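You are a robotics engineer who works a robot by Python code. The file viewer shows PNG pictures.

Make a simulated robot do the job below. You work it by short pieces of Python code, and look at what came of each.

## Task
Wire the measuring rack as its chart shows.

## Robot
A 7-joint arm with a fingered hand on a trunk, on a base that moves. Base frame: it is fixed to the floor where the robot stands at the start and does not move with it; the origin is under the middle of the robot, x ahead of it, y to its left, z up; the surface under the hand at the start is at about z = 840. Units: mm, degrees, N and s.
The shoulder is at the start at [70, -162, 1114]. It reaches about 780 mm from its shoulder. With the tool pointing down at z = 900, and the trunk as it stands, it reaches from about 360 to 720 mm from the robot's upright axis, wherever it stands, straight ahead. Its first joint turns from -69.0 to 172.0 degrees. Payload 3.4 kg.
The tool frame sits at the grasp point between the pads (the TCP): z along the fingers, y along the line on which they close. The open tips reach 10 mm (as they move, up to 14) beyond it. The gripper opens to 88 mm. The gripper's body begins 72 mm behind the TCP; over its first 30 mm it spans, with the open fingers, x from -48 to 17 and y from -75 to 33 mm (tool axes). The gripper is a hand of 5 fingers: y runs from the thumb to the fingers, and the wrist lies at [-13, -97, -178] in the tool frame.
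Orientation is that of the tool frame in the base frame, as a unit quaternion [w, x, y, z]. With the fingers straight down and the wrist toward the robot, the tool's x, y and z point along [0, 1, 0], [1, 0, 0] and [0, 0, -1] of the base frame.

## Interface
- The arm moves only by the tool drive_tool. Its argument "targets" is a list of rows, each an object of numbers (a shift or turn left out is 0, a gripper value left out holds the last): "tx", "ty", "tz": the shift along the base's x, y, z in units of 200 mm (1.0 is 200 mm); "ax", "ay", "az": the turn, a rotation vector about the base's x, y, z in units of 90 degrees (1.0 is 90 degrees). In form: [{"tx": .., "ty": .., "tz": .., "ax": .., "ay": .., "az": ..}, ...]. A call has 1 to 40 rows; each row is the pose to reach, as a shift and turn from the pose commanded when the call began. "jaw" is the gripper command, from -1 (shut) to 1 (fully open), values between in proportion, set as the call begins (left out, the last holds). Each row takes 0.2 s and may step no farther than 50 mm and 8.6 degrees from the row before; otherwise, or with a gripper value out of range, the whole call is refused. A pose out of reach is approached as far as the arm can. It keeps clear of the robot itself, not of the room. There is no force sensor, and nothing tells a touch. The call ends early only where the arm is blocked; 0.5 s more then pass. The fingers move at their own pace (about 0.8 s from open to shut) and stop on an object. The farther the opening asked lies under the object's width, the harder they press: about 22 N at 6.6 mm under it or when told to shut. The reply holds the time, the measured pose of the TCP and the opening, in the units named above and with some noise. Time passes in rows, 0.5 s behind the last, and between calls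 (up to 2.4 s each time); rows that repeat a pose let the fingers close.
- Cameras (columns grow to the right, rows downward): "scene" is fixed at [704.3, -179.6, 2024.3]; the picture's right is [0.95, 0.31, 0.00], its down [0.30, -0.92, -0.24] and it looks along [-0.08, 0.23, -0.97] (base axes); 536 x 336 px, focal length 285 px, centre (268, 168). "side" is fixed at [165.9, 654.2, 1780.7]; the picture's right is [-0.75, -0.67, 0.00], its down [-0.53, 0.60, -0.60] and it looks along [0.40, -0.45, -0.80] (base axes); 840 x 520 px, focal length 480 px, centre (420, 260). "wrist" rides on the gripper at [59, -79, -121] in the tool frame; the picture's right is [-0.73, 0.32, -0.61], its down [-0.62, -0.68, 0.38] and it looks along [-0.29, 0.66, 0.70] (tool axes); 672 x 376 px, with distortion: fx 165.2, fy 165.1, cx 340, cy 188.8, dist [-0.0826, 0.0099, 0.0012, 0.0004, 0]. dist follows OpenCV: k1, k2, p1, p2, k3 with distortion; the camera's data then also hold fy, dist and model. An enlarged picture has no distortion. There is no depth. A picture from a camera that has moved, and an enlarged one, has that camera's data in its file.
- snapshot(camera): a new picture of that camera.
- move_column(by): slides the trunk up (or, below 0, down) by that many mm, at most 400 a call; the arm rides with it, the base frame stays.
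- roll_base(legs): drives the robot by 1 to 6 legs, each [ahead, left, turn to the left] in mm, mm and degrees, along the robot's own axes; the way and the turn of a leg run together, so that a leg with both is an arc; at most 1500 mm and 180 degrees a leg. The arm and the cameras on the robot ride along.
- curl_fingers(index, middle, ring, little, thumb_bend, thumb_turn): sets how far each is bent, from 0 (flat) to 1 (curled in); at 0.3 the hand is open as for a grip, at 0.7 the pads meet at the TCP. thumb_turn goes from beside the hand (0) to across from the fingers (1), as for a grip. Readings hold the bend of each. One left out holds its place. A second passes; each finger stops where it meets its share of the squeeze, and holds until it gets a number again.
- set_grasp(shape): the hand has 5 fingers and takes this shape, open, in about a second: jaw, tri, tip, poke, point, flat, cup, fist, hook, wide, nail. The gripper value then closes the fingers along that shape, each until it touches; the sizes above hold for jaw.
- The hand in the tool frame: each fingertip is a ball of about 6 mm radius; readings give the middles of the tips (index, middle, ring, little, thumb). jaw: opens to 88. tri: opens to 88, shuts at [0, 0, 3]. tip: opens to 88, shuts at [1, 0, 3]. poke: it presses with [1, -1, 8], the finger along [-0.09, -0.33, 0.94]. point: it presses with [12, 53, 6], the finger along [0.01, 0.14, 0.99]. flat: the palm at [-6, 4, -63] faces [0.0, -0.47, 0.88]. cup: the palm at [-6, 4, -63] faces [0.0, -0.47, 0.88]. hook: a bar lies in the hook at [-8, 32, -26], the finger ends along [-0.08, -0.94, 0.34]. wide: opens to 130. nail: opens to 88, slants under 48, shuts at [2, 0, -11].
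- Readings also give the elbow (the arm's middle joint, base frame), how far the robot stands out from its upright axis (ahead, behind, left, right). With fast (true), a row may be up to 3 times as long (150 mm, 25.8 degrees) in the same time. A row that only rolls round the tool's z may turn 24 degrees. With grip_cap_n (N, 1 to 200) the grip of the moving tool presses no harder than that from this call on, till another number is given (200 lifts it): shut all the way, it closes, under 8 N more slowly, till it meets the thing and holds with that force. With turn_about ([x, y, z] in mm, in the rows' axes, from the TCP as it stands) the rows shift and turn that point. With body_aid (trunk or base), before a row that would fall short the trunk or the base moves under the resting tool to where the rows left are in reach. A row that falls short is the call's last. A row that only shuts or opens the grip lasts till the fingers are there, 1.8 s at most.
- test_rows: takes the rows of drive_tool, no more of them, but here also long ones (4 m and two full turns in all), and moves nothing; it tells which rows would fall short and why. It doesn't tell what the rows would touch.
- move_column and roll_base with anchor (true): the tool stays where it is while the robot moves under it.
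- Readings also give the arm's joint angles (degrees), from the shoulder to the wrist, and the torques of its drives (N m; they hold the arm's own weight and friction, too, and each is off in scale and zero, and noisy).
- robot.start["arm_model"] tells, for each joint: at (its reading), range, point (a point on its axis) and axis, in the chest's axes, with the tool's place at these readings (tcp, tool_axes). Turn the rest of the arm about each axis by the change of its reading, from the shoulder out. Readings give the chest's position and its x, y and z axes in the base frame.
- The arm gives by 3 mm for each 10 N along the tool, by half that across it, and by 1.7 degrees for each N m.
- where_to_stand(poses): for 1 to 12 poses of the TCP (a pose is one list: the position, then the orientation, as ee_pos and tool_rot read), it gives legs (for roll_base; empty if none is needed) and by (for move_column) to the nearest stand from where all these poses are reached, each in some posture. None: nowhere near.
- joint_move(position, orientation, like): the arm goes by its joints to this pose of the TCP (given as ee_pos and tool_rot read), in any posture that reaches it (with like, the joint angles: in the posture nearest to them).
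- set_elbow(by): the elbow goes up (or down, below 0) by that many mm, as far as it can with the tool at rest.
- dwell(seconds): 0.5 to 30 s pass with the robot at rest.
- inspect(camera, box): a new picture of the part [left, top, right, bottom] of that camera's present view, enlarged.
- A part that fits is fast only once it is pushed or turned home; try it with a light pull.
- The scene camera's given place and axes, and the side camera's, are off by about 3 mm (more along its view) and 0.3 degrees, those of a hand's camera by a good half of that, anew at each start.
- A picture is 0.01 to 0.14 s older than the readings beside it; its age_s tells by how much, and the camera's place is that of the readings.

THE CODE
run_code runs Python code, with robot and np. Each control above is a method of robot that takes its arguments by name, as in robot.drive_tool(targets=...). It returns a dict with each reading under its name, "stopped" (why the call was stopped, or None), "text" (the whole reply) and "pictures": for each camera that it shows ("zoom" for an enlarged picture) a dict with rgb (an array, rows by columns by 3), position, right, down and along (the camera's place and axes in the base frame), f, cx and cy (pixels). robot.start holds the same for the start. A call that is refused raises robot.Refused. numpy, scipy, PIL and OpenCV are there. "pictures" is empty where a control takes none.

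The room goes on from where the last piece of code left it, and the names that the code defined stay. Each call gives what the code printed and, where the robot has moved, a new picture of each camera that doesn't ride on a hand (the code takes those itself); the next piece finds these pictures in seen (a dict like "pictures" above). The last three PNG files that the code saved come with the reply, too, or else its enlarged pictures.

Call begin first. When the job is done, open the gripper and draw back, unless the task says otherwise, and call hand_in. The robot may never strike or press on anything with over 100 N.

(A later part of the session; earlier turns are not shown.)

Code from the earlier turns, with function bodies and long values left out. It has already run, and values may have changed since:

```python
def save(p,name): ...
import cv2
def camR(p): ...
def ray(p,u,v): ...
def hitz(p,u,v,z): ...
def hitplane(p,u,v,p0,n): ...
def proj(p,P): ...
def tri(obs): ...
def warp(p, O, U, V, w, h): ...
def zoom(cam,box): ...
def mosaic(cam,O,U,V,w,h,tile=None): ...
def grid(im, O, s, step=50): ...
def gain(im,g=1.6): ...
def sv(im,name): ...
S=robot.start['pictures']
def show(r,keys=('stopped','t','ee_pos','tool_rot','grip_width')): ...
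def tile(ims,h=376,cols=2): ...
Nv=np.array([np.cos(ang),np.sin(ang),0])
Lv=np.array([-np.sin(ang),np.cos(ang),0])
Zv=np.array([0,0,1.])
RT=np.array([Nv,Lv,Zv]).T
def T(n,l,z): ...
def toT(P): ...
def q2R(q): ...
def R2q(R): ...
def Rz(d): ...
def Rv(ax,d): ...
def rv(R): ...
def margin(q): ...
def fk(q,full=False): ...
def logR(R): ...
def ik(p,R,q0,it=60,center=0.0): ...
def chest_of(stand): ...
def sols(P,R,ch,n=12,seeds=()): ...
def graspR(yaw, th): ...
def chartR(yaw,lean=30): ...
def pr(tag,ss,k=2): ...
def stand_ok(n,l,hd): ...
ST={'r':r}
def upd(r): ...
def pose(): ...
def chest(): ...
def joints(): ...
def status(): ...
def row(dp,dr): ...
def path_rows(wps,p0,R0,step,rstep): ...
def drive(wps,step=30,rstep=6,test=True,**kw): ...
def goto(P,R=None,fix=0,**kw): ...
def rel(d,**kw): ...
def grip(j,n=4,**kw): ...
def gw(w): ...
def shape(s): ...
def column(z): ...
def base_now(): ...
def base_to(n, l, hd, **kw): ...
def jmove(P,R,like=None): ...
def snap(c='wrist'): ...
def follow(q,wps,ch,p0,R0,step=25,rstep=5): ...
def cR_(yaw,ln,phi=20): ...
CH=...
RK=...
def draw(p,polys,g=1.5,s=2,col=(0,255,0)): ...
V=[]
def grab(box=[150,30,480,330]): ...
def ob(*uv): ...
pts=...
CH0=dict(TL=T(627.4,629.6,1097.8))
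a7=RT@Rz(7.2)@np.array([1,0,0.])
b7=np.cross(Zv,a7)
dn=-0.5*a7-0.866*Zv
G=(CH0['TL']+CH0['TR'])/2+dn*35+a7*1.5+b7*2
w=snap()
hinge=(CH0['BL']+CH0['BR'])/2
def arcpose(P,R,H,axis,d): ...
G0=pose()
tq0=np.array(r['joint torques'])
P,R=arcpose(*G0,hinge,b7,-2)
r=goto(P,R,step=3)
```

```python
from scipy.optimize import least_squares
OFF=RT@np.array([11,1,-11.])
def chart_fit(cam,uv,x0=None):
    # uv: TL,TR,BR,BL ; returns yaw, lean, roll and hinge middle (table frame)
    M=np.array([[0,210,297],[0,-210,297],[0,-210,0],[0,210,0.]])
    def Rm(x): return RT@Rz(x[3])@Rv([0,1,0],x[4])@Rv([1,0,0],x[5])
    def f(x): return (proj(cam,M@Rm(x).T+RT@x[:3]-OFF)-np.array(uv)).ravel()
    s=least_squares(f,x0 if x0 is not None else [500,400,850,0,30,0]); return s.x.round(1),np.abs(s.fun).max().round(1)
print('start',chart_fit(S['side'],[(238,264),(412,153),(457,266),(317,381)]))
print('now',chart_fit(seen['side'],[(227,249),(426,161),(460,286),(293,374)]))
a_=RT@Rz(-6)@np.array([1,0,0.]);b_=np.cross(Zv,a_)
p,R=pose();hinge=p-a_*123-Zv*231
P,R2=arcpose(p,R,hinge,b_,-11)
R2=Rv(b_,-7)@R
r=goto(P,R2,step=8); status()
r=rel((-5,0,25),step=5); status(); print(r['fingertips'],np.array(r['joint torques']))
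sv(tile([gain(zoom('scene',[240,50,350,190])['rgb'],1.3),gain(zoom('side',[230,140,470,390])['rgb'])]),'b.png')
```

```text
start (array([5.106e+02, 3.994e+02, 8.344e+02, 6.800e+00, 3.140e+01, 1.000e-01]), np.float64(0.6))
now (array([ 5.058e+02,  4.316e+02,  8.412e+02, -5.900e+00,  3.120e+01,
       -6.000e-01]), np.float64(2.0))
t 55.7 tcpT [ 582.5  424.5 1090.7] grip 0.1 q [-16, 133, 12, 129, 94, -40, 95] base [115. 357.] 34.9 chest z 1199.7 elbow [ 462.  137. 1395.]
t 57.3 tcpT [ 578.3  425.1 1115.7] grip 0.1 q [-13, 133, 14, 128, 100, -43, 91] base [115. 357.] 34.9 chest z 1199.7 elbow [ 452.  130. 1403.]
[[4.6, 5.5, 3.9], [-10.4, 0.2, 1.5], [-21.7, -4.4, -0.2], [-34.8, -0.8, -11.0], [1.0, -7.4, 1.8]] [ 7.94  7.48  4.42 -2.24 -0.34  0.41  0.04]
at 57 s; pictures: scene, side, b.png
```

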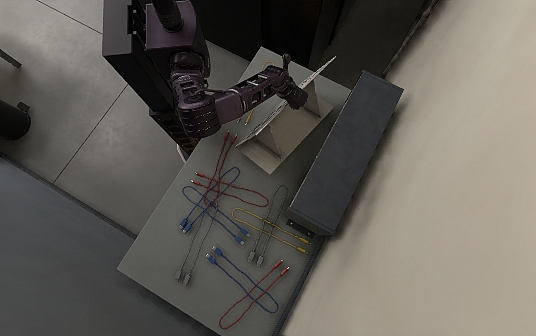

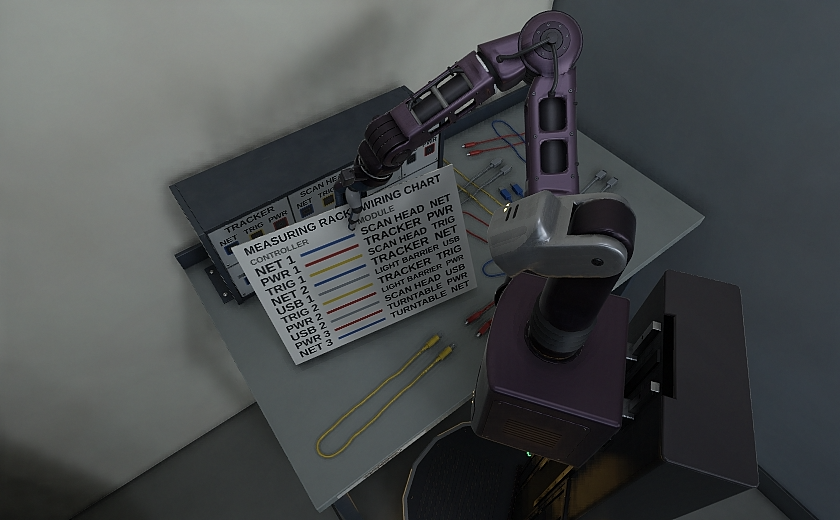

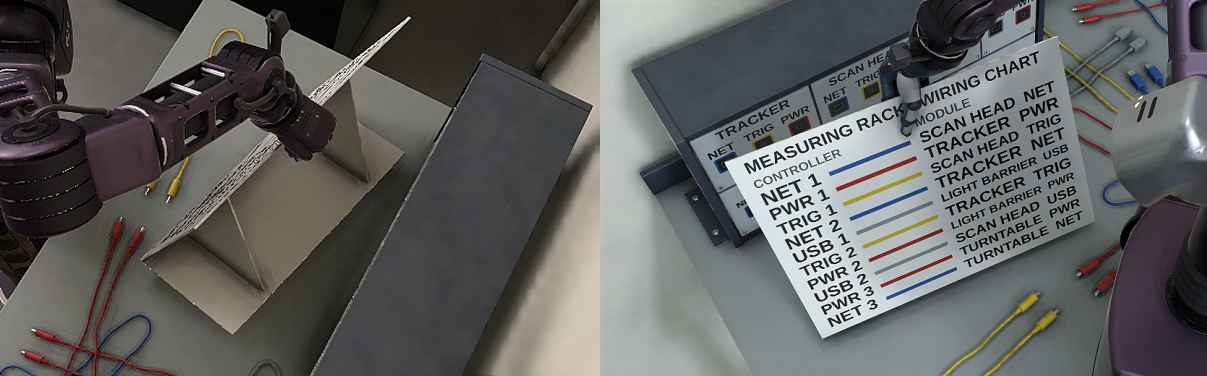

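```python
np.set_printoptions(suppress=True,linewidth=160)
print('now',chart_fit(seen['side'],[(227,246),(452,164),(477,286),(296,364)]))
wa=snap()
p,R=pose()
goto(p+T(-5,0,10),Rz(12)@R,step=5,rstep=1.5); status()
upd(robot.dwell(seconds=3))
wb=snap()
sv(tile([gain(wa['rgb']),gain(wb['rgb'])]),'a.png')
print(ST['r']['fingertips'])
```

```text
now (array([487.2, 424.1, 871.8, -17.1,  21.2,  -6.5]), np.float64(1.8))
t 59.4 tcpT [ 573.5  424.2 1125.6] grip 0.1 q [-12, 128, 17, 126, 106, -46, 73] base [115. 357.] 34.9 chest z 1199.7 elbow [ 456.  109. 1386.]
[[5.2, 2.4, 2.7], [-10.4, 0.2, 1.5], [-21.5, -2.6, -2.3], [-34.8, -0.8, -11.0], [0.0, -7.6, 1.9]]
at 62 s; pictures: scene, side, a.png
```

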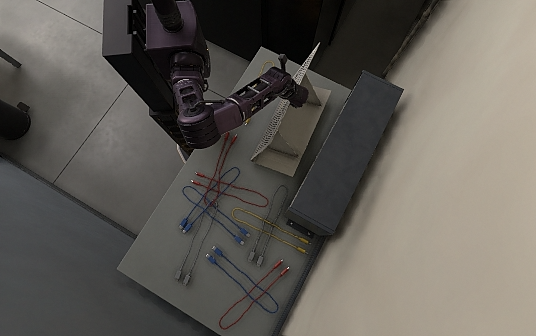

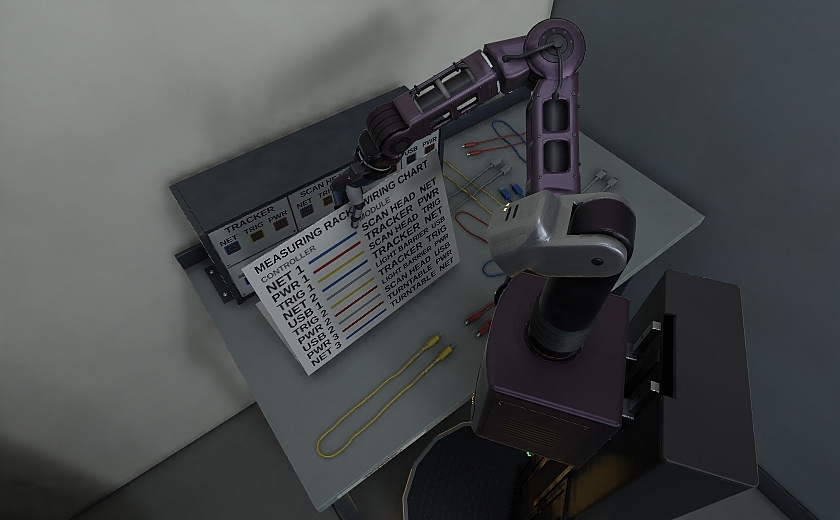

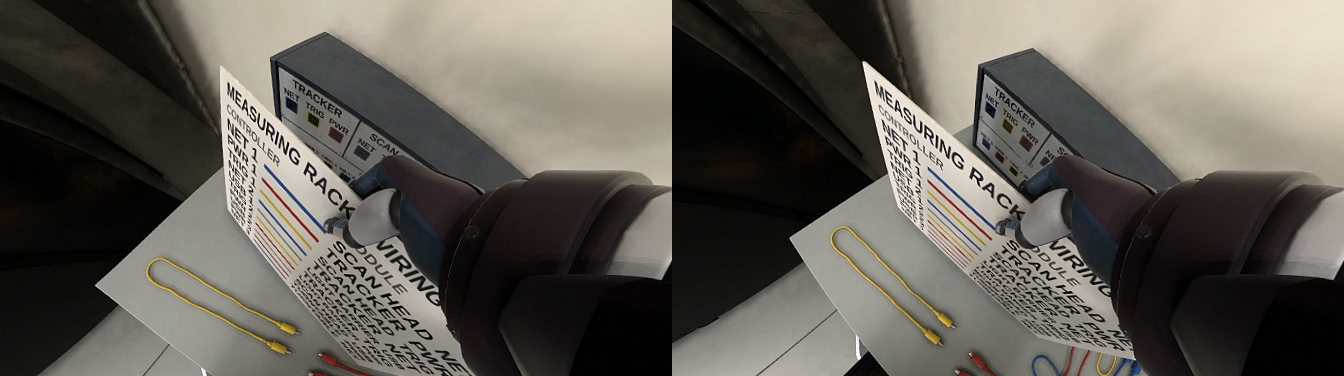

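```python
print('now',chart_fit(seen['side'],[(240,265),(436,149),(459,265),(308,375)]))
rel((0,0,20),step=5)
column(1447); status()
upd(robot.dwell(seconds=2))
wb=snap()
sv(gain(wb['rgb']),'a.png')
print(ST['r']['fingertips'])
```

```text
now (array([506.7, 409.4, 864.8,   2.9,  18.2,  -0.8]), np.float64(1.2))
t 67.1 tcpT [ 574.3  425.3 1390.3] grip 0.1 q [-11, 128, 18, 124, 110, -49, 71] base [115. 357.] 34.9 chest z 1447.8 elbow [ 455.  110. 1637.]
[[5.2, 2.4, 2.7], [-7.6, 0.2, 1.2], [-21.5, -2.6, -2.3], [-34.8, -0.8, -11.0], [0.0, -7.6, 1.9]]
at 69 s; pictures: scene, side, a.png
```

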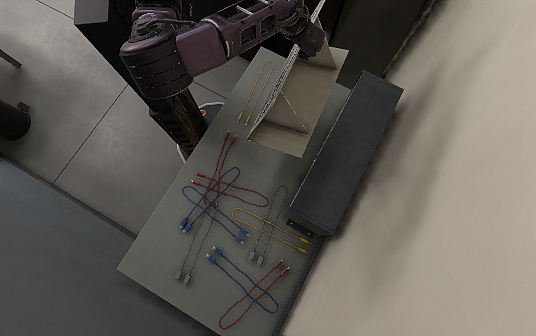

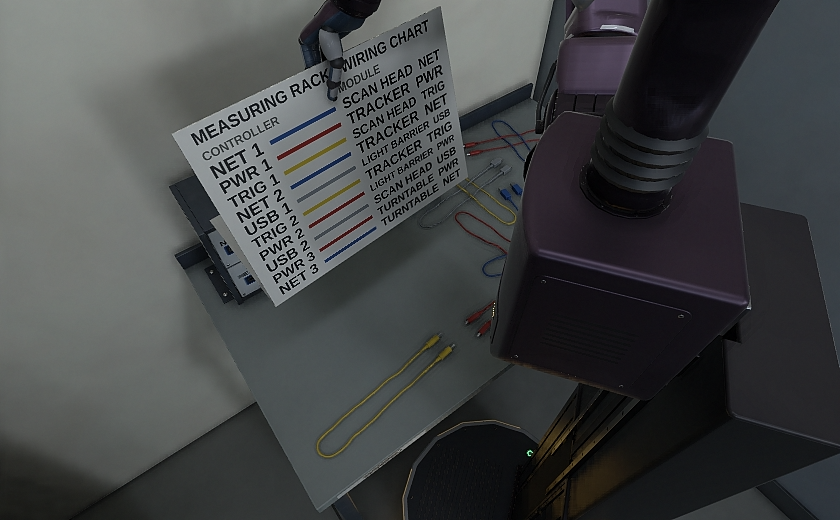

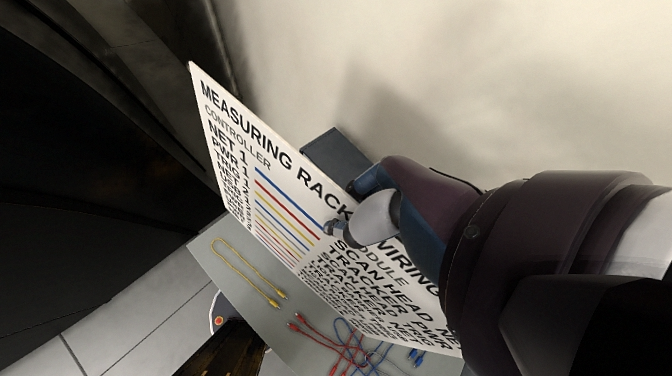

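```python
print('now',chart_fit(seen['side'],[(173,134),(439,6),(467,178),(276,307)],[500,400,1100,0,18,0]))
rel((100,-15,0),step=8); status()
base_to(195,360,34.9,anchor=True); status()
rel((80,0,0),step=8); status()
upd(robot.dwell(seconds=2))
wb=snap()
sv(gain(wb['rgb']),'a.png')
```

```text
now (array([ 507.6,  409.1, 1134.6,    4.5,   16.5,   -1. ]), np.float64(1.4))
t 72.8 tcpT [ 673.8  410.1 1391.6] grip 0.1 q [-24, 126, 23, 101, 117, -52, 49] base [115. 357.] 34.9 chest z 1447.8 elbow [ 485.  125. 1610.]
t 75.9 tcpT [ 672.3  410.1 1392.3] grip 0.1 q [-10, 124, 17, 121, 110, -52, 65] base [193. 362.] 35.0 chest z 1448.9 elbow [ 536.   97. 1620.]
t 78.3 tcpT [ 752.5  411.5 1392.1] grip 0.1 q [-23, 125, 23, 102, 117, -53, 49] base [193. 362.] 35.0 chest z 1447.6 elbow [ 565.  123. 1607.]
at 80 s; pictures: scene, side, a.png
```

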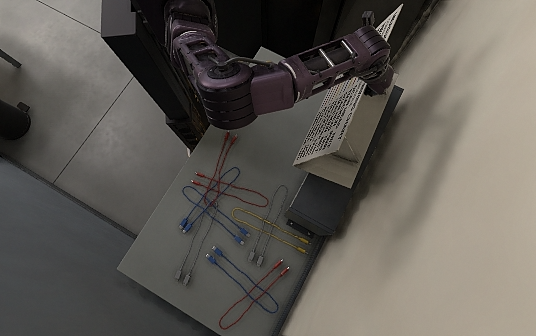

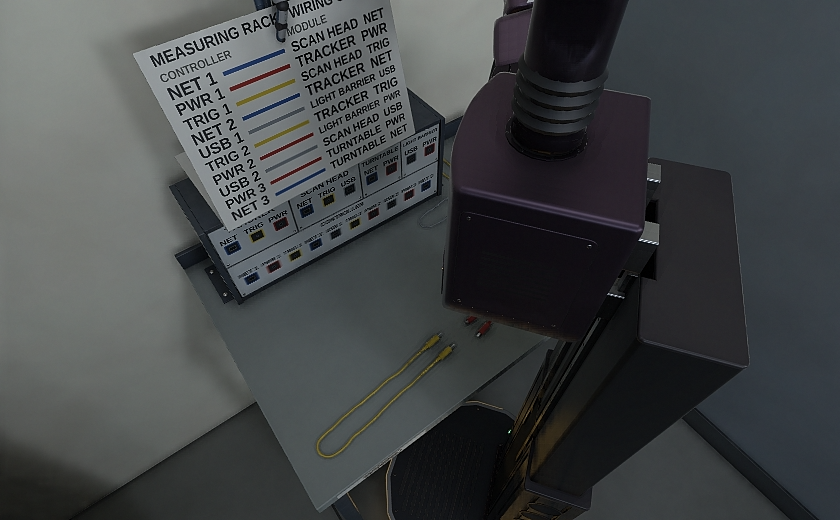

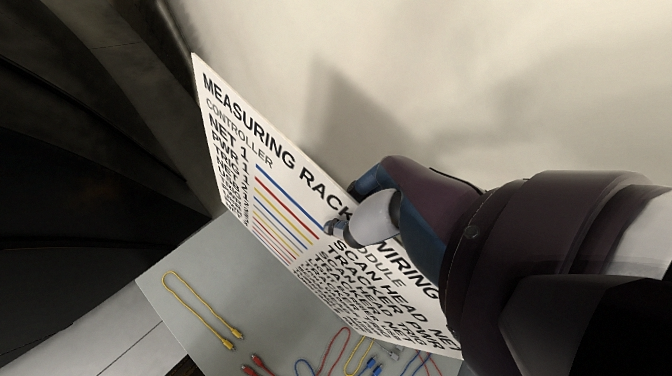

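```python
CM=dict(TL=[0,210,297],TR=[0,-210,297],BR=[0,-210,0],BL=[0,210,0.])
def chart_fit2(obs,x0=(700,400,1130,0,18,0)):
    def Rm(x): return RT@Rz(x[3])@Rv([0,1,0],x[4])@Rv([1,0,0],x[5])
    def f(x): return np.concatenate([proj(c,Rm(x)@np.array(CM[k])+RT@x[:3]-OFF)-np.array(uv) for c,k,uv in obs])
    s=least_squares(f,x0); return s.x.round(1),np.abs(s.fun).max().round(1)
print(chart_fit2([(seen['side'],'TL',(134,53)),(seen['side'],'BL',(229,231)),(seen['side'],'BR',(413,131)),(seen['scene'],'BR',(293,166)),(seen['scene'],'TL',(403,4)),(seen['scene'],'TR',(325,150))]))
print('base back right',toT(hitz(seen['scene'],350,188,1185)+OFF))
p,R=pose()
goto(p+T(35,0,-22),Rz(-3)@R,step=5); status()
upd(robot.dwell(seconds=2))
za=zoom('scene',[270,0,430,210]);zb=zoom('side',[120,0,470,250])
sv(cv2.resize(gain(za['rgb'],1.3),None,fx=1.5,fy=1.5,interpolation=cv2.INTER_CUBIC),'a.png');sv(gain(zb['rgb']),'b.png')
```

```text
(array([ 687. ,  404.2, 1134.6,    1.9,   12.8,    0.8]), np.float64(4.1))
base back right [ 877.85491934  208.44597941 1174.        ]
t 82.5 tcpT [ 787.   409.8 1370. ] grip 0.1 q [-31, 127, 24, 95, 118, -50, 48] base [193. 362.] 35.0 chest z 1447.6 elbow [ 582.  140. 1601.]
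at 85 s; pictures: scene, side, a.png, b.png
```

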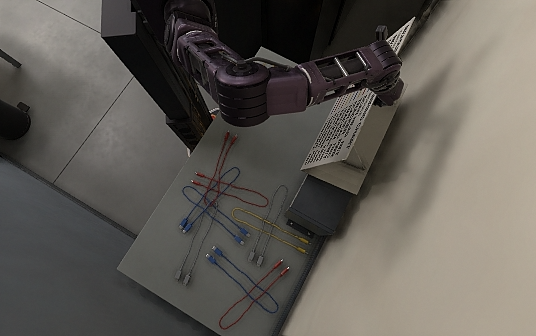

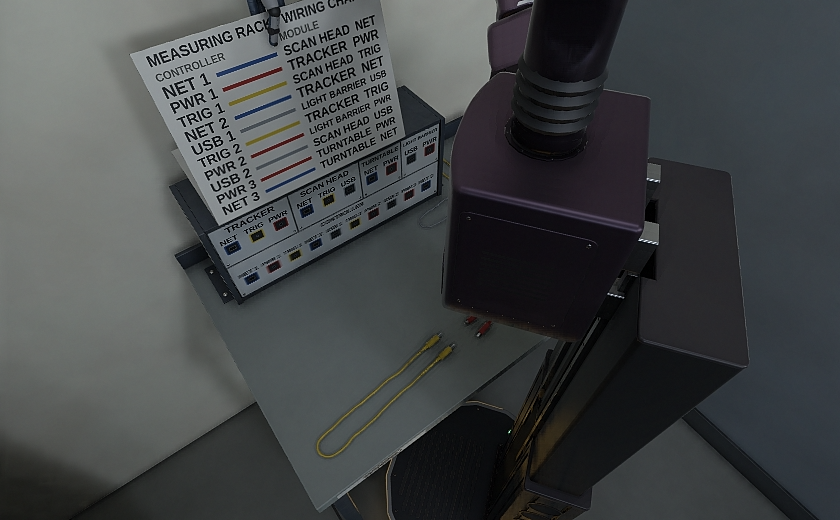

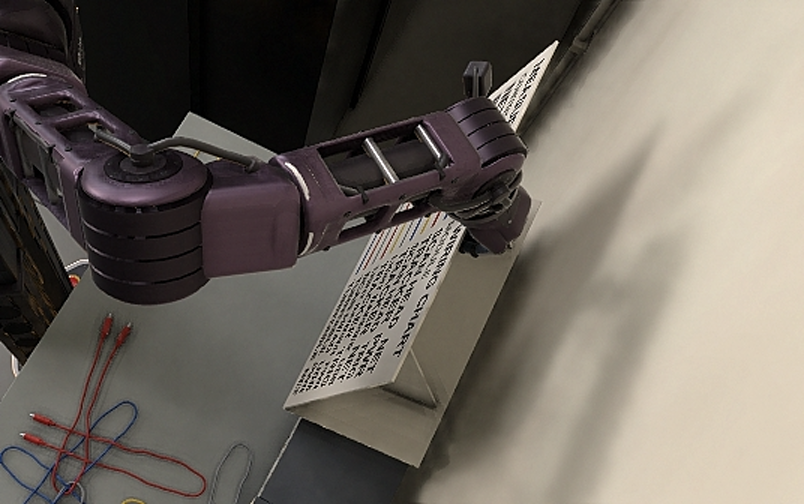

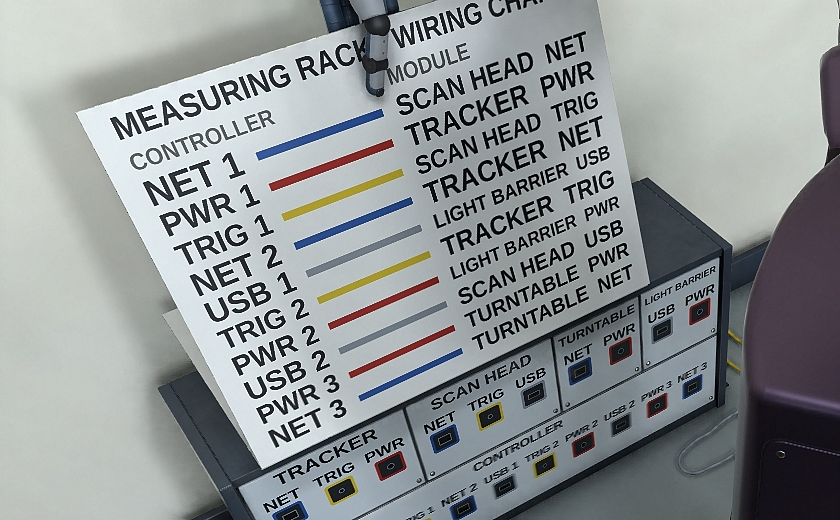

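```python
print(chart_fit2([(zb,'TL',(76,112)),(zb,'BL',(263,469)),(zb,'BR',(649,283)),(za,'BR',(284/1.5,408/1.5)),(za,'TL',(557/1.5,41/1.5)),(za,'TR',(395/1.5,381/1.5))]))
p,R=pose()
goto(p+T(12,0,-22),R,step=4); status()
p,R=pose();hinge=p-Nv*68-Zv*253
wps=[]
for k in range(1,6):
    P,_=arcpose(p,R,hinge,Lv,2*k); wps.append((P,Rv(Lv,1.0*k)@R))
drive(wps,step=5); status(); print('err',toT(pose()[0]-wps[-1][0]).round(1))
za=zoom('scene',[270,0,430,210]);zb=zoom('side',[120,0,470,250])
sv(cv2.resize(gain(za['rgb'],1.3),None,fx=1.5,fy=1.5,interpolation=cv2.INTER_CUBIC),'a.png');sv(gain(zb['rgb']),'b.png')
```

```text
(array([ 716.1,  410.6, 1115.4,    2.1,   16.3,    1.6]), np.float64(2.8))
t 86.4 tcpT [ 798.5  411.8 1347.1] grip 0.1 q [-35, 126, 24, 93, 117, -47, 46] base [193. 362.] 35.0 chest z 1447.6 elbow [ 594.  148. 1593.]
t 89.0 tcpT [ 844.3  411.3 1332.6] grip 0.1 q [-49, 129, 33, 74, 128, -53, 32] base [193. 362.] 35.0 chest z 1447.6 elbow [ 616.  180. 1565.]
err [ 2.9 -0.5  1.2]
at 89 s; pictures: scene, side, a.png, b.png
```

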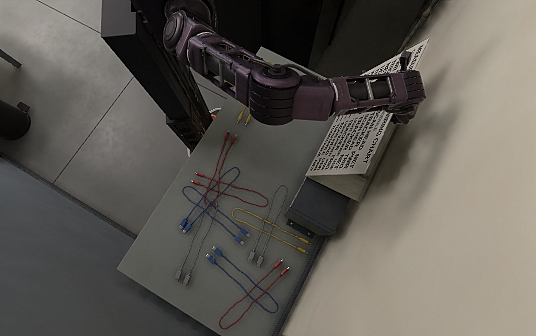

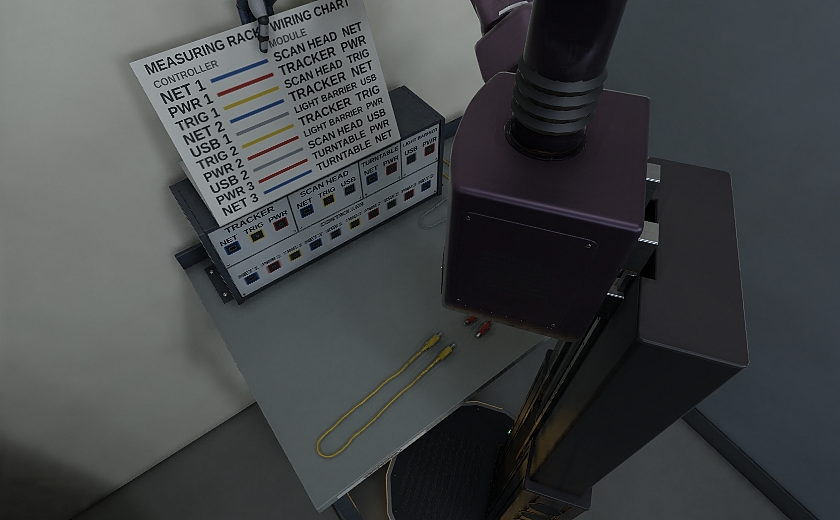

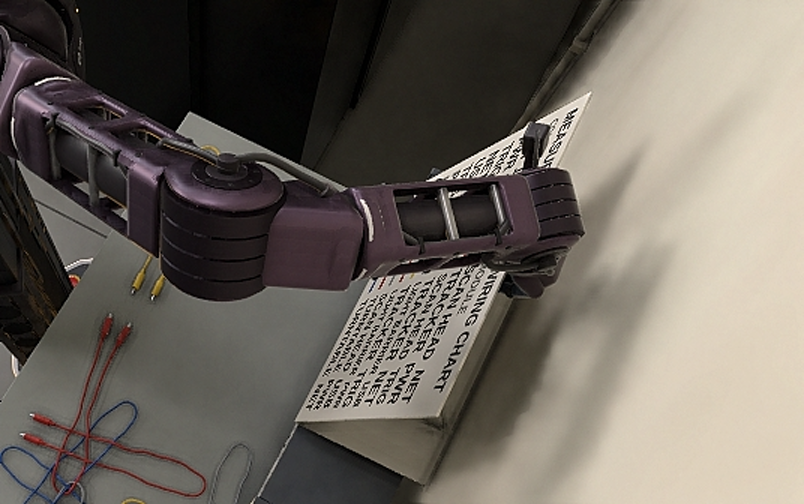

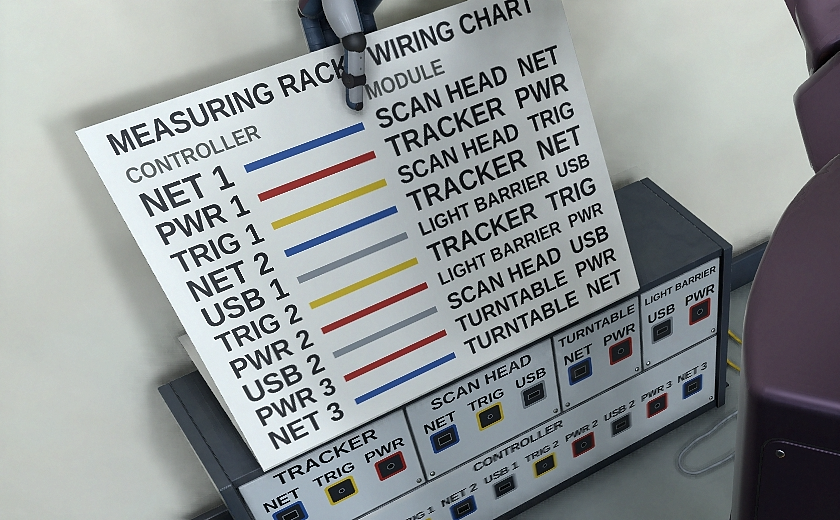

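```python
fit=chart_fit2([(zb,'TL',(75,131)),(zb,'BL',(266,472)),(zb,'BR',(639,289)),(za,'BR',(297/1.5,421/1.5)),(za,'TL',(591/1.5,92/1.5)),(za,'TR',(440/1.5,418/1.5))]);print(fit)
p,R=pose();hinge=p-Nv*110-Zv*238
P,_=arcpose(p,R,hinge,Lv,3.0)
goto(P,R,step=3); status(); print('err',toT(pose()[0]-P).round(1),ST['r']['joint torques'])
za=zoom('scene',[270,0,430,210]);zb=zoom('side',[120,0,470,250])
sv(cv2.resize(gain(za['rgb'],1.3),None,fx=1.5,fy=1.5,interpolation=cv2.INTER_CUBIC),'a.png');sv(gain(zb['rgb']),'b.png')
```

```text
(array([ 740.3,  407.7, 1088.8,    1.7,   23.8,    0.8]), np.float64(2.8))
t 90.5 tcpT [ 855.2  411.5 1326.1] grip 0.1 q [-52, 130, 34, 69, 130, -54, 29] base [193. 362.] 35.0 chest z 1447.6 elbow [ 623.  188. 1558.]
err [-1.4  0.2 -0.4] [13.78, 6.69, 5.02, -1.84, 0.22, 0.21, 0.07]
at 91 s; pictures: scene, side, a.png, b.png
```

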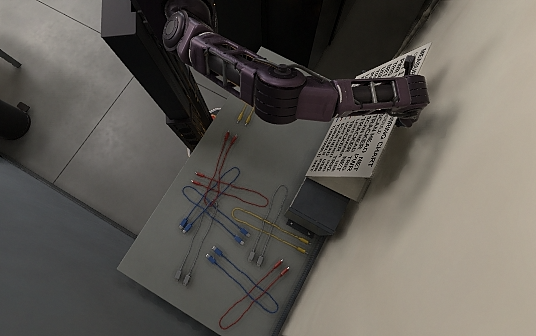

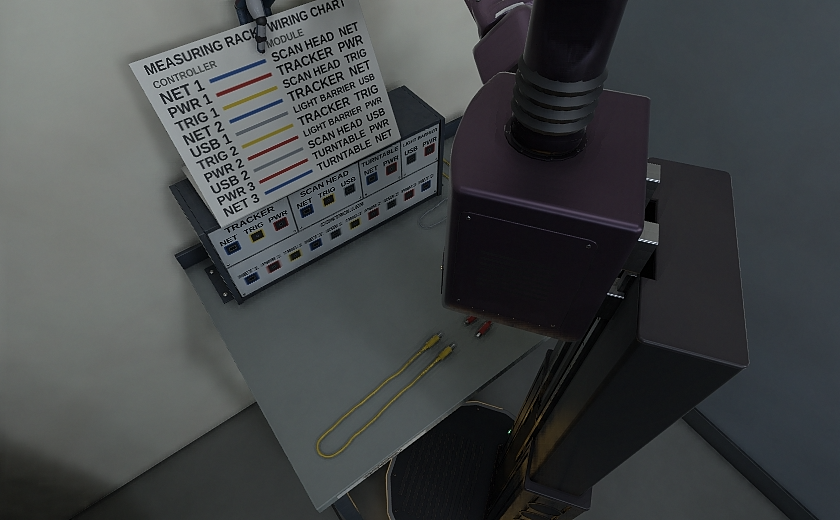

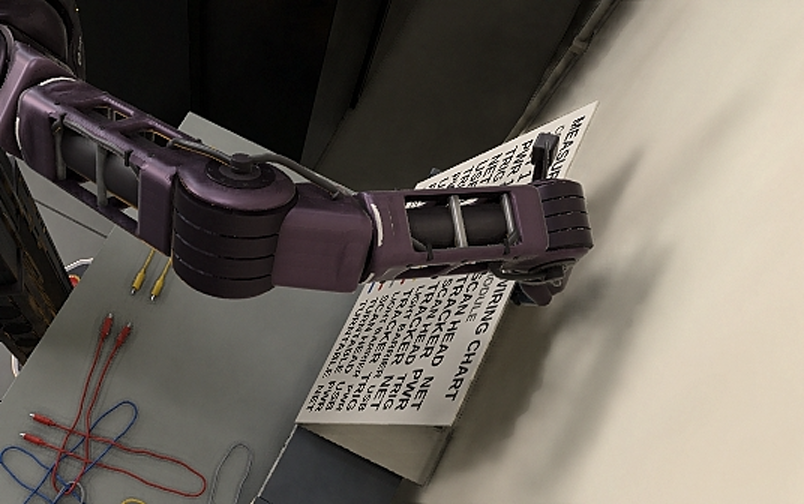

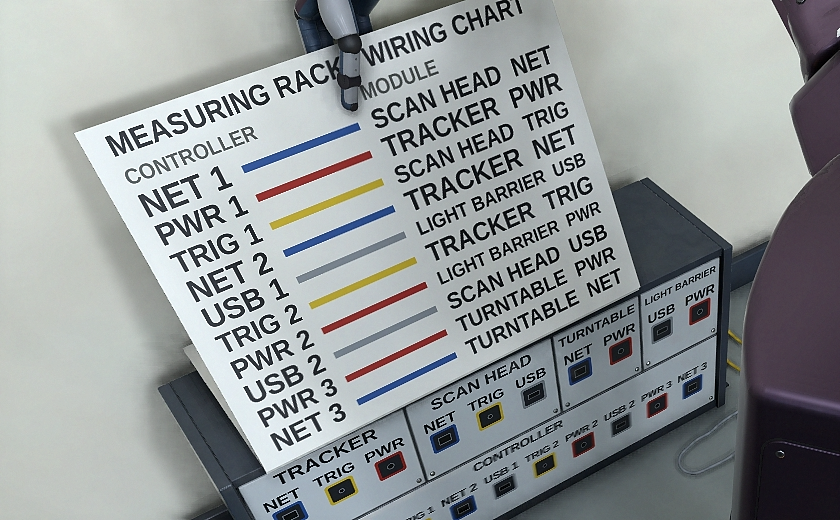

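```python
p,R=pose();P=p+T(11,0,-8.5)
goto(P,R,step=2.5); status(); print('err',toT(pose()[0]-P).round(1),ST['r']['joint torques'])
CHPUT=pose()
zb=zoom('side',[120,0,470,250])
grip(gw(12),n=3); grip(gw(36),n=4); status()
zc=zoom('side',[120,0,470,250])
sv(tile([gain(zb['rgb']),gain(zc['rgb'])],h=420),'b.png')
```

```text
t 92.1 tcpT [ 866.1  410.4 1318.3] grip 0.1 q [-56, 131, 36, 65, 132, -54, 26] base [193. 362.] 35.0 chest z 1447.6 elbow [ 627.  195. 1552.]
err [-0.  -1.   0.7] [12.71, 6.36, 4.46, -1.68, 0.06, 0.27, 0.06]
t 94.8 tcpT [ 866.   410.2 1317.8] grip 35.8 q [-56, 131, 36, 65, 132, -54, 26] base [193. 362.] 35.0 chest z 1447.6 elbow [ 627.  195. 1552.]
at 95 s; pictures: scene, side, b.png
```

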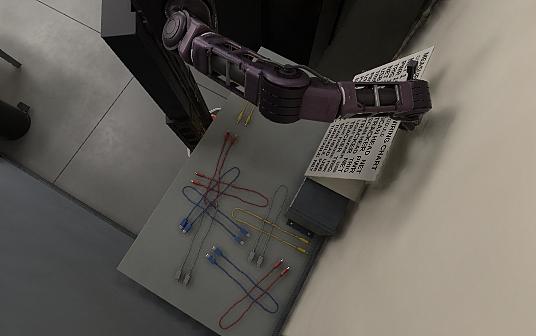

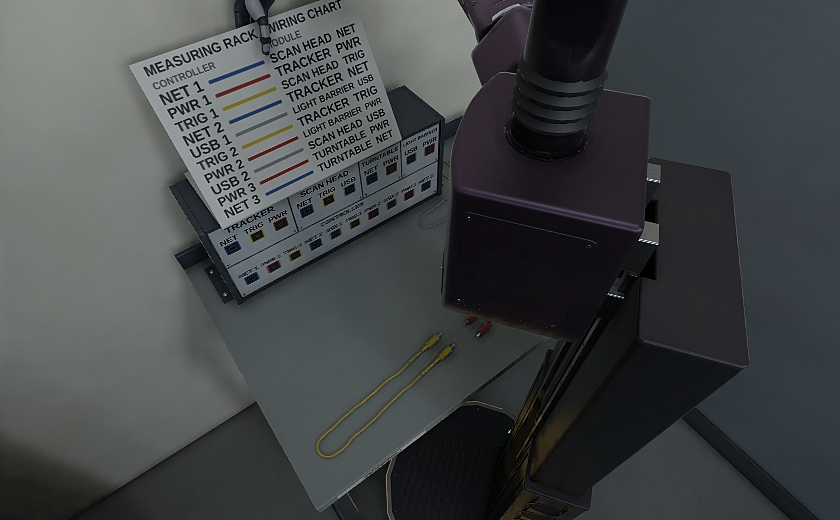

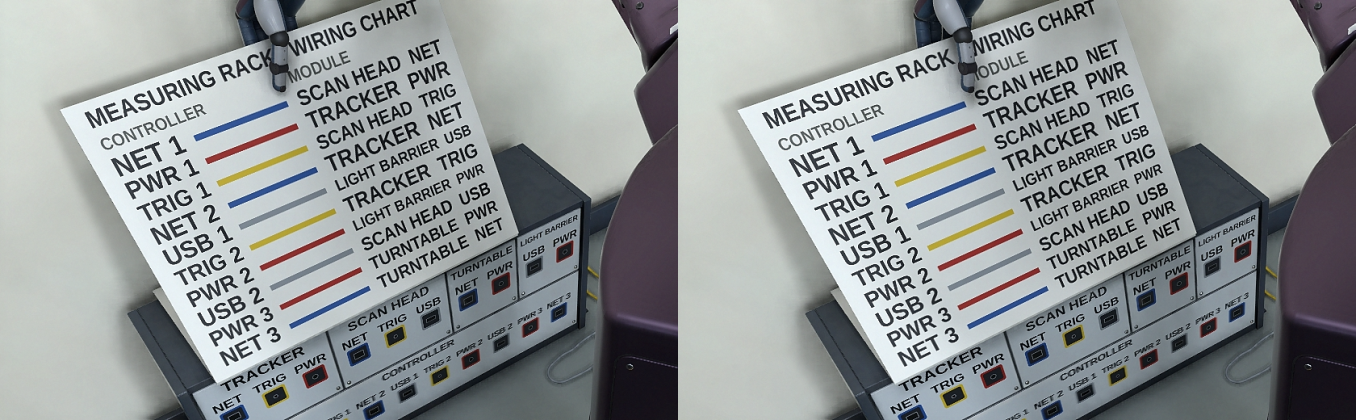

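```python
p,R=pose()
drive([(p+T(11,0,32),R),(p+T(11,0,58),R)],step=6); status()
p,R=pose()
drive([(p+T(-30,0,8),R),(p+T(-170,0,10),R)],step=20); status()
za=zoom('scene',[270,0,450,210]);zb=zoom('side',[120,0,470,320])
sv(cv2.resize(gain(za['rgb'],1.3),None,fx=1.5,fy=1.5,interpolation=cv2.INTER_CUBIC),'a.png');sv(gain(zb['rgb']),'b.png')
```

```text
t 97.5 tcpT [ 878.2  411.9 1375.8] grip 35.8 q [-54, 134, 39, 56, 134, -64, 23] base [193. 362.] 35.0 chest z 1447.6 elbow [ 627.  212. 1564.]
t 100.2 tcpT [ 706.9  410.3 1385.9] grip 35.8 q [-19, 124, 21, 111, 116, -54, 60] base [193. 362.] 35.0 chest z 1449.0 elbow [ 556.  112. 1610.]
at 100 s; pictures: scene, side, a.png, b.png
```

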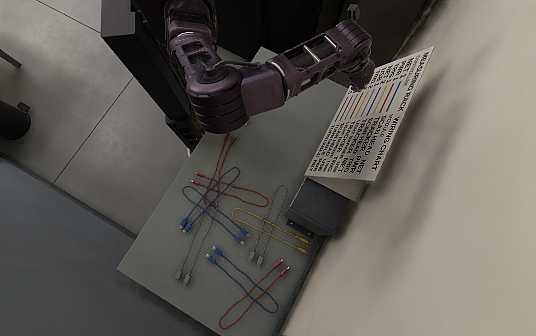

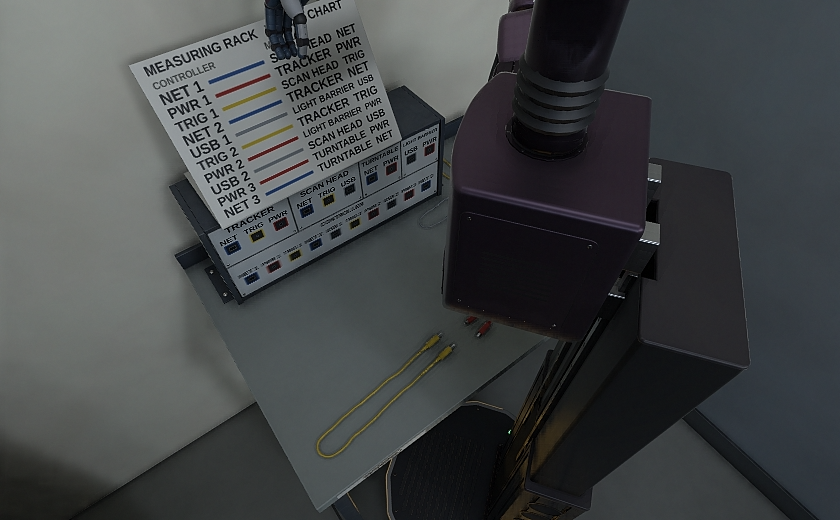

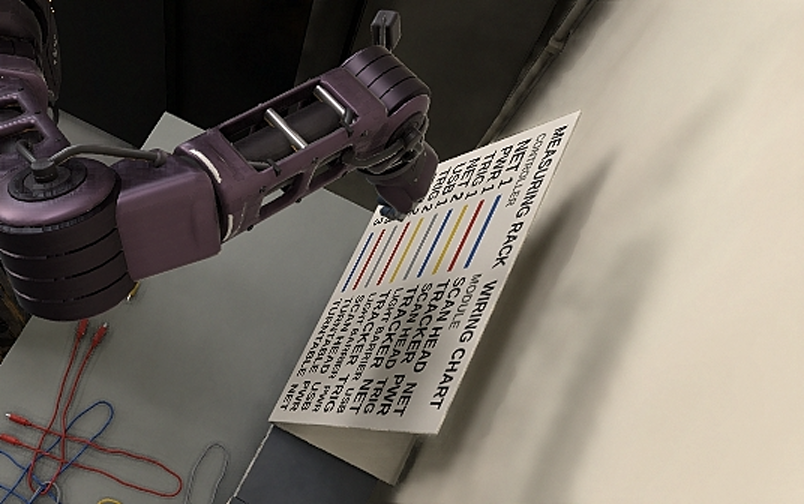

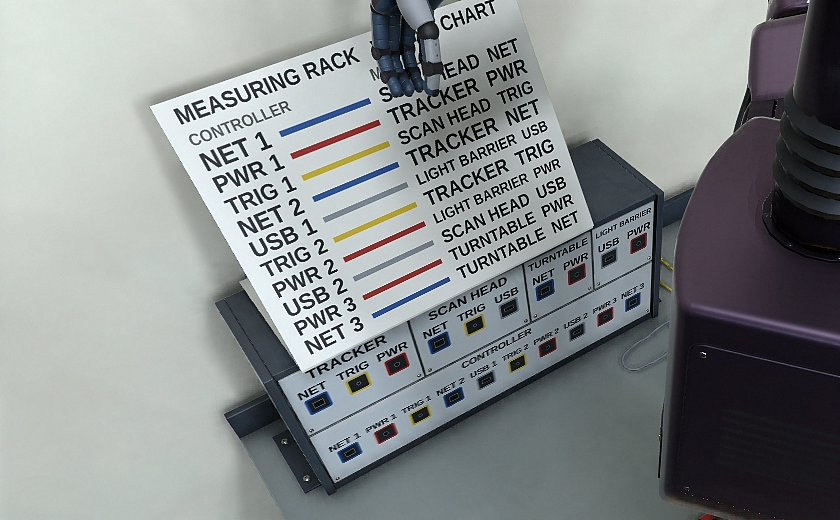

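```python
print('cabinet',toT(hitz(S['scene'],200,36,0)).round(),toT(hitz(S['scene'],130,2,0)).round(),toT(hitz(S['scene'],245,57,0)).round())
ch=chest_of((95,365,90,1300))
for l in [610,366,120]:
    for z in [900,1020]: pr((l,z),[s for s in sols(T(725,l,z),graspR(0,35),ch,n=30)],4)
for yaw in range(-150,181,30):
    pr(('yaw',yaw),[s for s in sols(T(520,380,850),graspR(yaw,35),ch,n=25) if s[2][2]>1000],3)
```

```text
cabinet [-566. 1116.    0.] [-1275.  1112.     0.] [-139. 1126.    0.]
(610, 900) [(32, [62, 19, 115, 61, 52, 46, -44], [379, 679, 1156]), (31, [58, 17, 109, 61, 61, 50, -47], [373, 673, 1141]), (28, [55, 16, 104, 61, -112, -53, 131], [370, 667, 1129]), (5, [68, 69, -125, 61, 77, -76, -162], [535, 551, 1235])]
(610, 1020) [(36, [78, 15, 108, 81, 52, 45, -61], [361, 718, 1234]), (32, [85, 17, 115, 81, 37, 39, -53], [373, 719, 1265]), (30, [73, 13, 101, 81, -118, -51, 114], [355, 713, 1208]), (24, [93, 21, 123, 81, 17, 35, -39], [390, 714, 1298])]
(366, 900) [(33, [33, 18, 114, 90, -60, -47, 81], [378, 579, 1054]), (31, [35, 19, 116, 90, 118, 44, -101], [383, 587, 1062]), (31, [-16, 95, -70, 90, 59, -50, -138], [566, 443, 1296]), (30, [-9, 94, -76, 90, -121, 51, 41], [566, 441, 1296])]
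(366, 1020) [(34, [56, 28, 111, 107, 116, 47, -126], [424, 645, 1146]), (32, [66, 32, 115, 107, -65, -36, 47], [440, 658, 1190]), (31, [-3, 116, -83, 107, -116, 47, 37], [545, 445, 1412]), (30, [-16, 117, -76, 107, 65, -41, -139], [542, 473, 1411])]
(120, 900) [(40, [130, 101, 103, 73, 10, -21, -82], [554, 373, 1241]), (39, [-27, 79, -106, 73, 3, -21, -68], [554, 389, 1228]), (25, [-24, 16, 110, 73, -14, -56, 92], [367, 308, 1039]), (22, [-40, 13, 89, 73, -3, -59, 114], [354, 244, 1076])]
(120, 1020) [(47, [112, 85, 100, 91, -30, -27, -32], [566, 436, 1296]), (33, [-30, 96, -114, 91, -26, -26, -40], [565, 427, 1309]), (13, [120, 85, 93, 91, 151, 27, 146], [566, 434, 1299]), (11, [-6, 33, 134, 91, -24, -70, 55], [441, 387, 1056])]
('yaw', -150) [(11, [144, 102, 119, 61, 19, 70, 48], [553, 395, 1222]), (10, [-32, 79, -66, 61, 21, 71, 47], [553, 398, 1221]), (9, [-21, 79, -82, 61, 26, 72, 45], [554, 408, 1219])]
('yaw', -120) [(15, [0, 82, -91, 66, -5, 66, 46], [558, 434, 1230]), (15, [-8, 82, -82, 66, -7, 66, 47], [558, 429, 1230]), (15, [-19, 82, -67, 66, -11, 66, 49], [557, 421, 1230])]
('yaw', -90) [(20, [12, 84, -91, 78, -41, 61, 54], [560, 446, 1241]), (20, [2, 84, -81, 78, 138, -61, -125], [560, 442, 1240]), (18, [-11, 83, -65, 78, -45, 63, 57], [559, 434, 1238])]
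('yaw', -60) [(20, [25, 84, -100, 92, 106, -61, -115], [559, 457, 1241]), (20, [24, 84, -99, 92, -74, 61, 65], [559, 456, 1242]), (19, [15, 84, -88, 92, 104, -62, -114], [559, 451, 1240])]
('yaw', -30) [(20, [47, -3, 127, 107, -84, -48, 121], [262, 651, 1078]), (19, [48, -2, 128, 107, 95, 47, -60], [266, 654, 1082]), (14, [31, 81, -108, 107, -105, 67, 75], [556, 466, 1231])]
('yaw', 0) [(11, [44, -12, 132, 117, -42, -31, 72], [210, 632, 1065]), (9, [48, -8, 138, 117, -35, -27, 61], [232, 650, 1078]), (7, [39, -16, 127, 117, 134, 36, -99], [192, 612, 1054])]
('yaw', 30) [(11, [-48, -12, 37, 121, -31, -68, 139], [210, 223, 1078]), (9, [-46, -14, 40, 121, 149, 67, -44], [199, 231, 1073]), (6, [33, -17, 136, 121, 13, -41, 16], [184, 582, 1037])]
('yaw', 60) [(8, [-56, -15, 43, 116, -19, -33, 117], [195, 194, 1114]), (6, [22, -12, 141, 116, -142, 67, 164], [209, 530, 1009]), (3, [14, -20, 130, 116, 39, -59, -6], [172, 491, 1007])]
('yaw', 90) [(7, [-51, -16, 61, 106, 72, -25, 8], [194, 206, 1100]), (5, [-9, -18, 114, 106, -120, 70, 162], [184, 376, 1004]), (3, [-42, -20, 73, 106, 71, -36, 1], [175, 241, 1072])]
('yaw', 120) [(16, [-50, -5, 68, 92, -81, 52, 147], [253, 205, 1092]), (16, [-45, -7, 75, 92, 93, -58, -32], [245, 222, 1075]), (5, [120, 109, 126, 92, 101, 76, 42], [540, 337, 1225])]
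('yaw', 150) [(11, [-55, 12, 59, 77, 113, -67, -56], [344, 200, 1118]), (10, [-56, 13, 57, 77, -65, 65, 123], [347, 197, 1123]), (8, [125, 107, 122, 77, -104, -73, -135], [545, 352, 1225])]
('yaw', 180) [(9, [134, 104, 119, 65, 49, 72, 47], [549, 371, 1221]), (6, [-37, 77, -74, 65, 53, 75, 46], [550, 381, 1218]), (6, [-36, 77, -76, 65, -126, -75, -135], [550, 382, 1217])]
at 100 s; pictures: none, as the robot has not moved
```

```python
base_to(60,365,35); status()
shape('tip'); grip(gw(34))
base_to(60,365,90,anchor=True); status()
ch=chest()
pr('view',sols(T(600,400,1200),graspR(0,35),ch,n=30),6)
```

```text
t 102.2 tcpT [ 575.5  414.4 1384.2] grip 35.8 q [-19, 124, 21, 111, 116, -55, 60] base [ 65. 369.] 34.7 chest z 1447.2 elbow [ 426.  115. 1608.]
t 108.3 tcpT [ 575.6  415.9 1385.6] grip 32.6 q [6, 110, 3, 114, 107, -67, 63] base [ 57. 362.] 44.9 chest z 1449.1 elbow [ 439.  104. 1561.]
view []
at 108 s; pictures: scene, side
```

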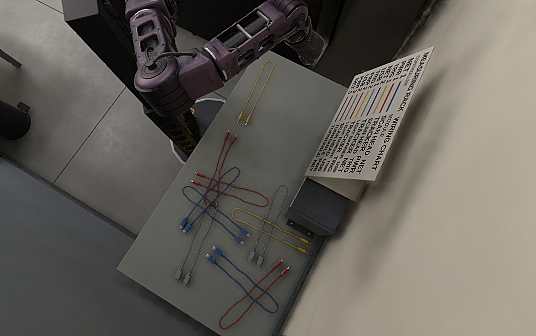

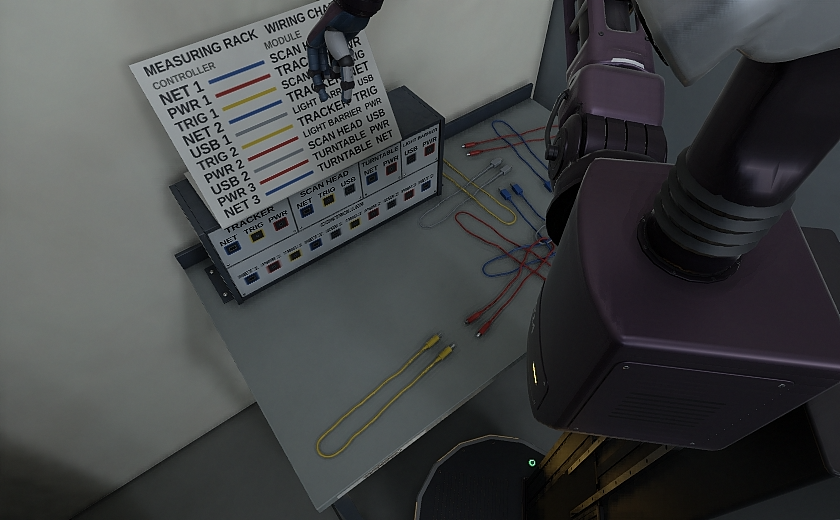

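```python
print(ST['r']['text'][:300])
base_to(60,365,90); status()
ch=chest()
pr('view',sols(T(600,400,1200),graspR(0,35),ch,n=30),6)
pr('view2',sols(T(600,500,1200),graspR(0,35),ch,n=30),6)
```

```text
t: 108.3
ee_pos: [644.1, 299.1, 1385.6]
tool_rot: [-0.239, 0.678, 0.695, -0.013]
grip_width: 32.6
shape: tip
bend: [0.54, 0.93, 0.95, 0.96, 0.56, 1.0]
fingertips: [[1.2, 23.5, 4.2], [-8.0, -2.5, -40.3], [-20.5, -5.4, -47.2], [-30.5, -6.4, -51.8], [-0.1, -23.0, 2.9]]
joint angles: [6.5, 110.2, 3.1, 1
t 111.2 tcpT [ 392.3  769.1 1385.6] grip 32.6 q [6, 110, 3, 114, 107, -67, 63] base [ 62. 366.] 89.6 chest z 1448.8 elbow [ 508.  451. 1561.]
view [(13, [68, 14, 109, 131, 120, 46, -137], [325, 703, 1329]), (13, [130, 42, 120, 131, -129, 29, 80], [451, 606, 1575]), (13, [-21, 128, -67, 131, 61, -50, -122], [485, 506, 1601]), (13, [-16, 126, -68, 131, -119, 53, 56], [489, 491, 1601]), (13, [-2, 124, -74, 131, -118, 62, 50], [497, 447, 1596]), (13, [80, 19, 113, 131, -55, -33, 30], [348, 713, 1388])]
view2 [(22, [100, 12, 121, 122, -116, -10, 90], [314, 730, 1484]), (22, [78, 3, 106, 122, 90, 37, -106], [267, 734, 1376]), (22, [82, 4, 109, 122, -93, -32, 75], [274, 737, 1399]), (22, [104, 15, 123, 122, 38, 6, -66], [327, 723, 1503]), (22, [105, 15, 124, 122, 29, 5, -57], [329, 721, 1507]), (21, [108, 17, 126, 122, -22, 5, -8], [339, 714, 1520])]
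at 111 s; pictures: scene, side
```

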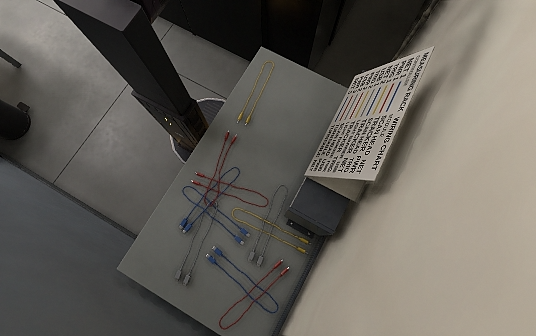

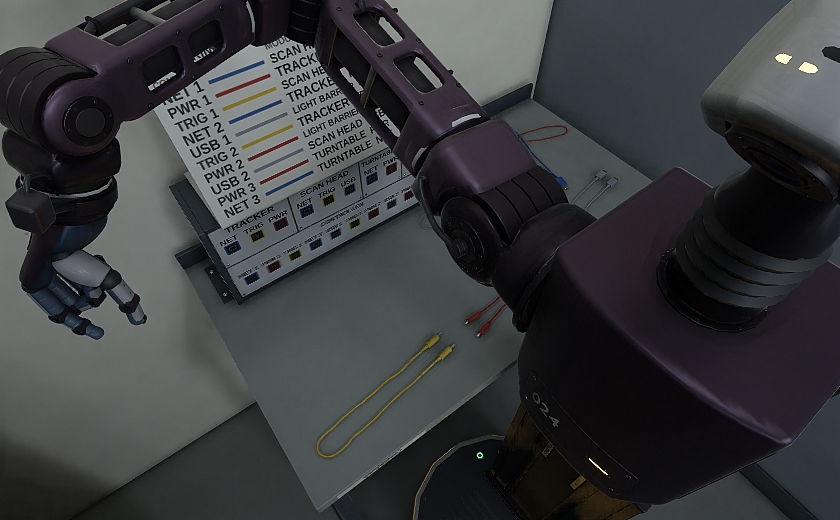

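```python
ss=sols(T(520,520,1200),graspR(0,35),ch,n=10,seeds=[[95,10,120,125,38,15,-66]]); pr('s',ss,8)
try: jmove(T(520,520,1200),graspR(0,35),like=[90,5,120,130,50,20,-70])
except robot.Refused as e: print('refused',e)
status()
column(1300); status()
goto(T(600,480,980),graspR(0,45)); status()
w=snap(); sv(cv2.resize(gain(w['rgb']),None,fx=2,fy=2,interpolation=cv2.INTER_CUBIC),'a.png')
```

```text
s [(10, [-36, 131, -27, 134, 86, -66, -120], [465, 570, 1590]), (10, [95, -7, 122, 134, 78, 19, -92], [213, 745, 1459]), (10, [104, 0, 129, 134, 49, 7, -67], [245, 740, 1505]), (10, [-36, 131, -27, 134, -94, 65, 60], [465, 570, 1590]), (10, [109, 4, 133, 134, -31, 5, 12], [269, 731, 1530]), (10, [108, 3, 133, 134, -17, 5, -2], [265, 733, 1526])]
t 116.6 tcpT [ 519.1  520.5 1200.2] grip 32.7 q [104, 0, 129, 134, 51, 7, -69] base [ 62. 366.] 89.6 chest z 1448.8 elbow [ 246.  739. 1504.]
t 119.0 tcpT [ 519.6  520.3 1052.2] grip 32.7 q [103, 0, 129, 134, 53, 7, -70] base [ 62. 366.] 89.6 chest z 1301.9 elbow [ 244.  741. 1354.]
t 120.3 tcpT [600.8 479.1 978.2] grip 32.7 q [88, 18, 137, 118, 56, -10, -64] base [ 62. 366.] 89.6 chest z 1301.2 elbow [ 333.  723. 1274.]
at 120 s; pictures: scene, side, a.png
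```

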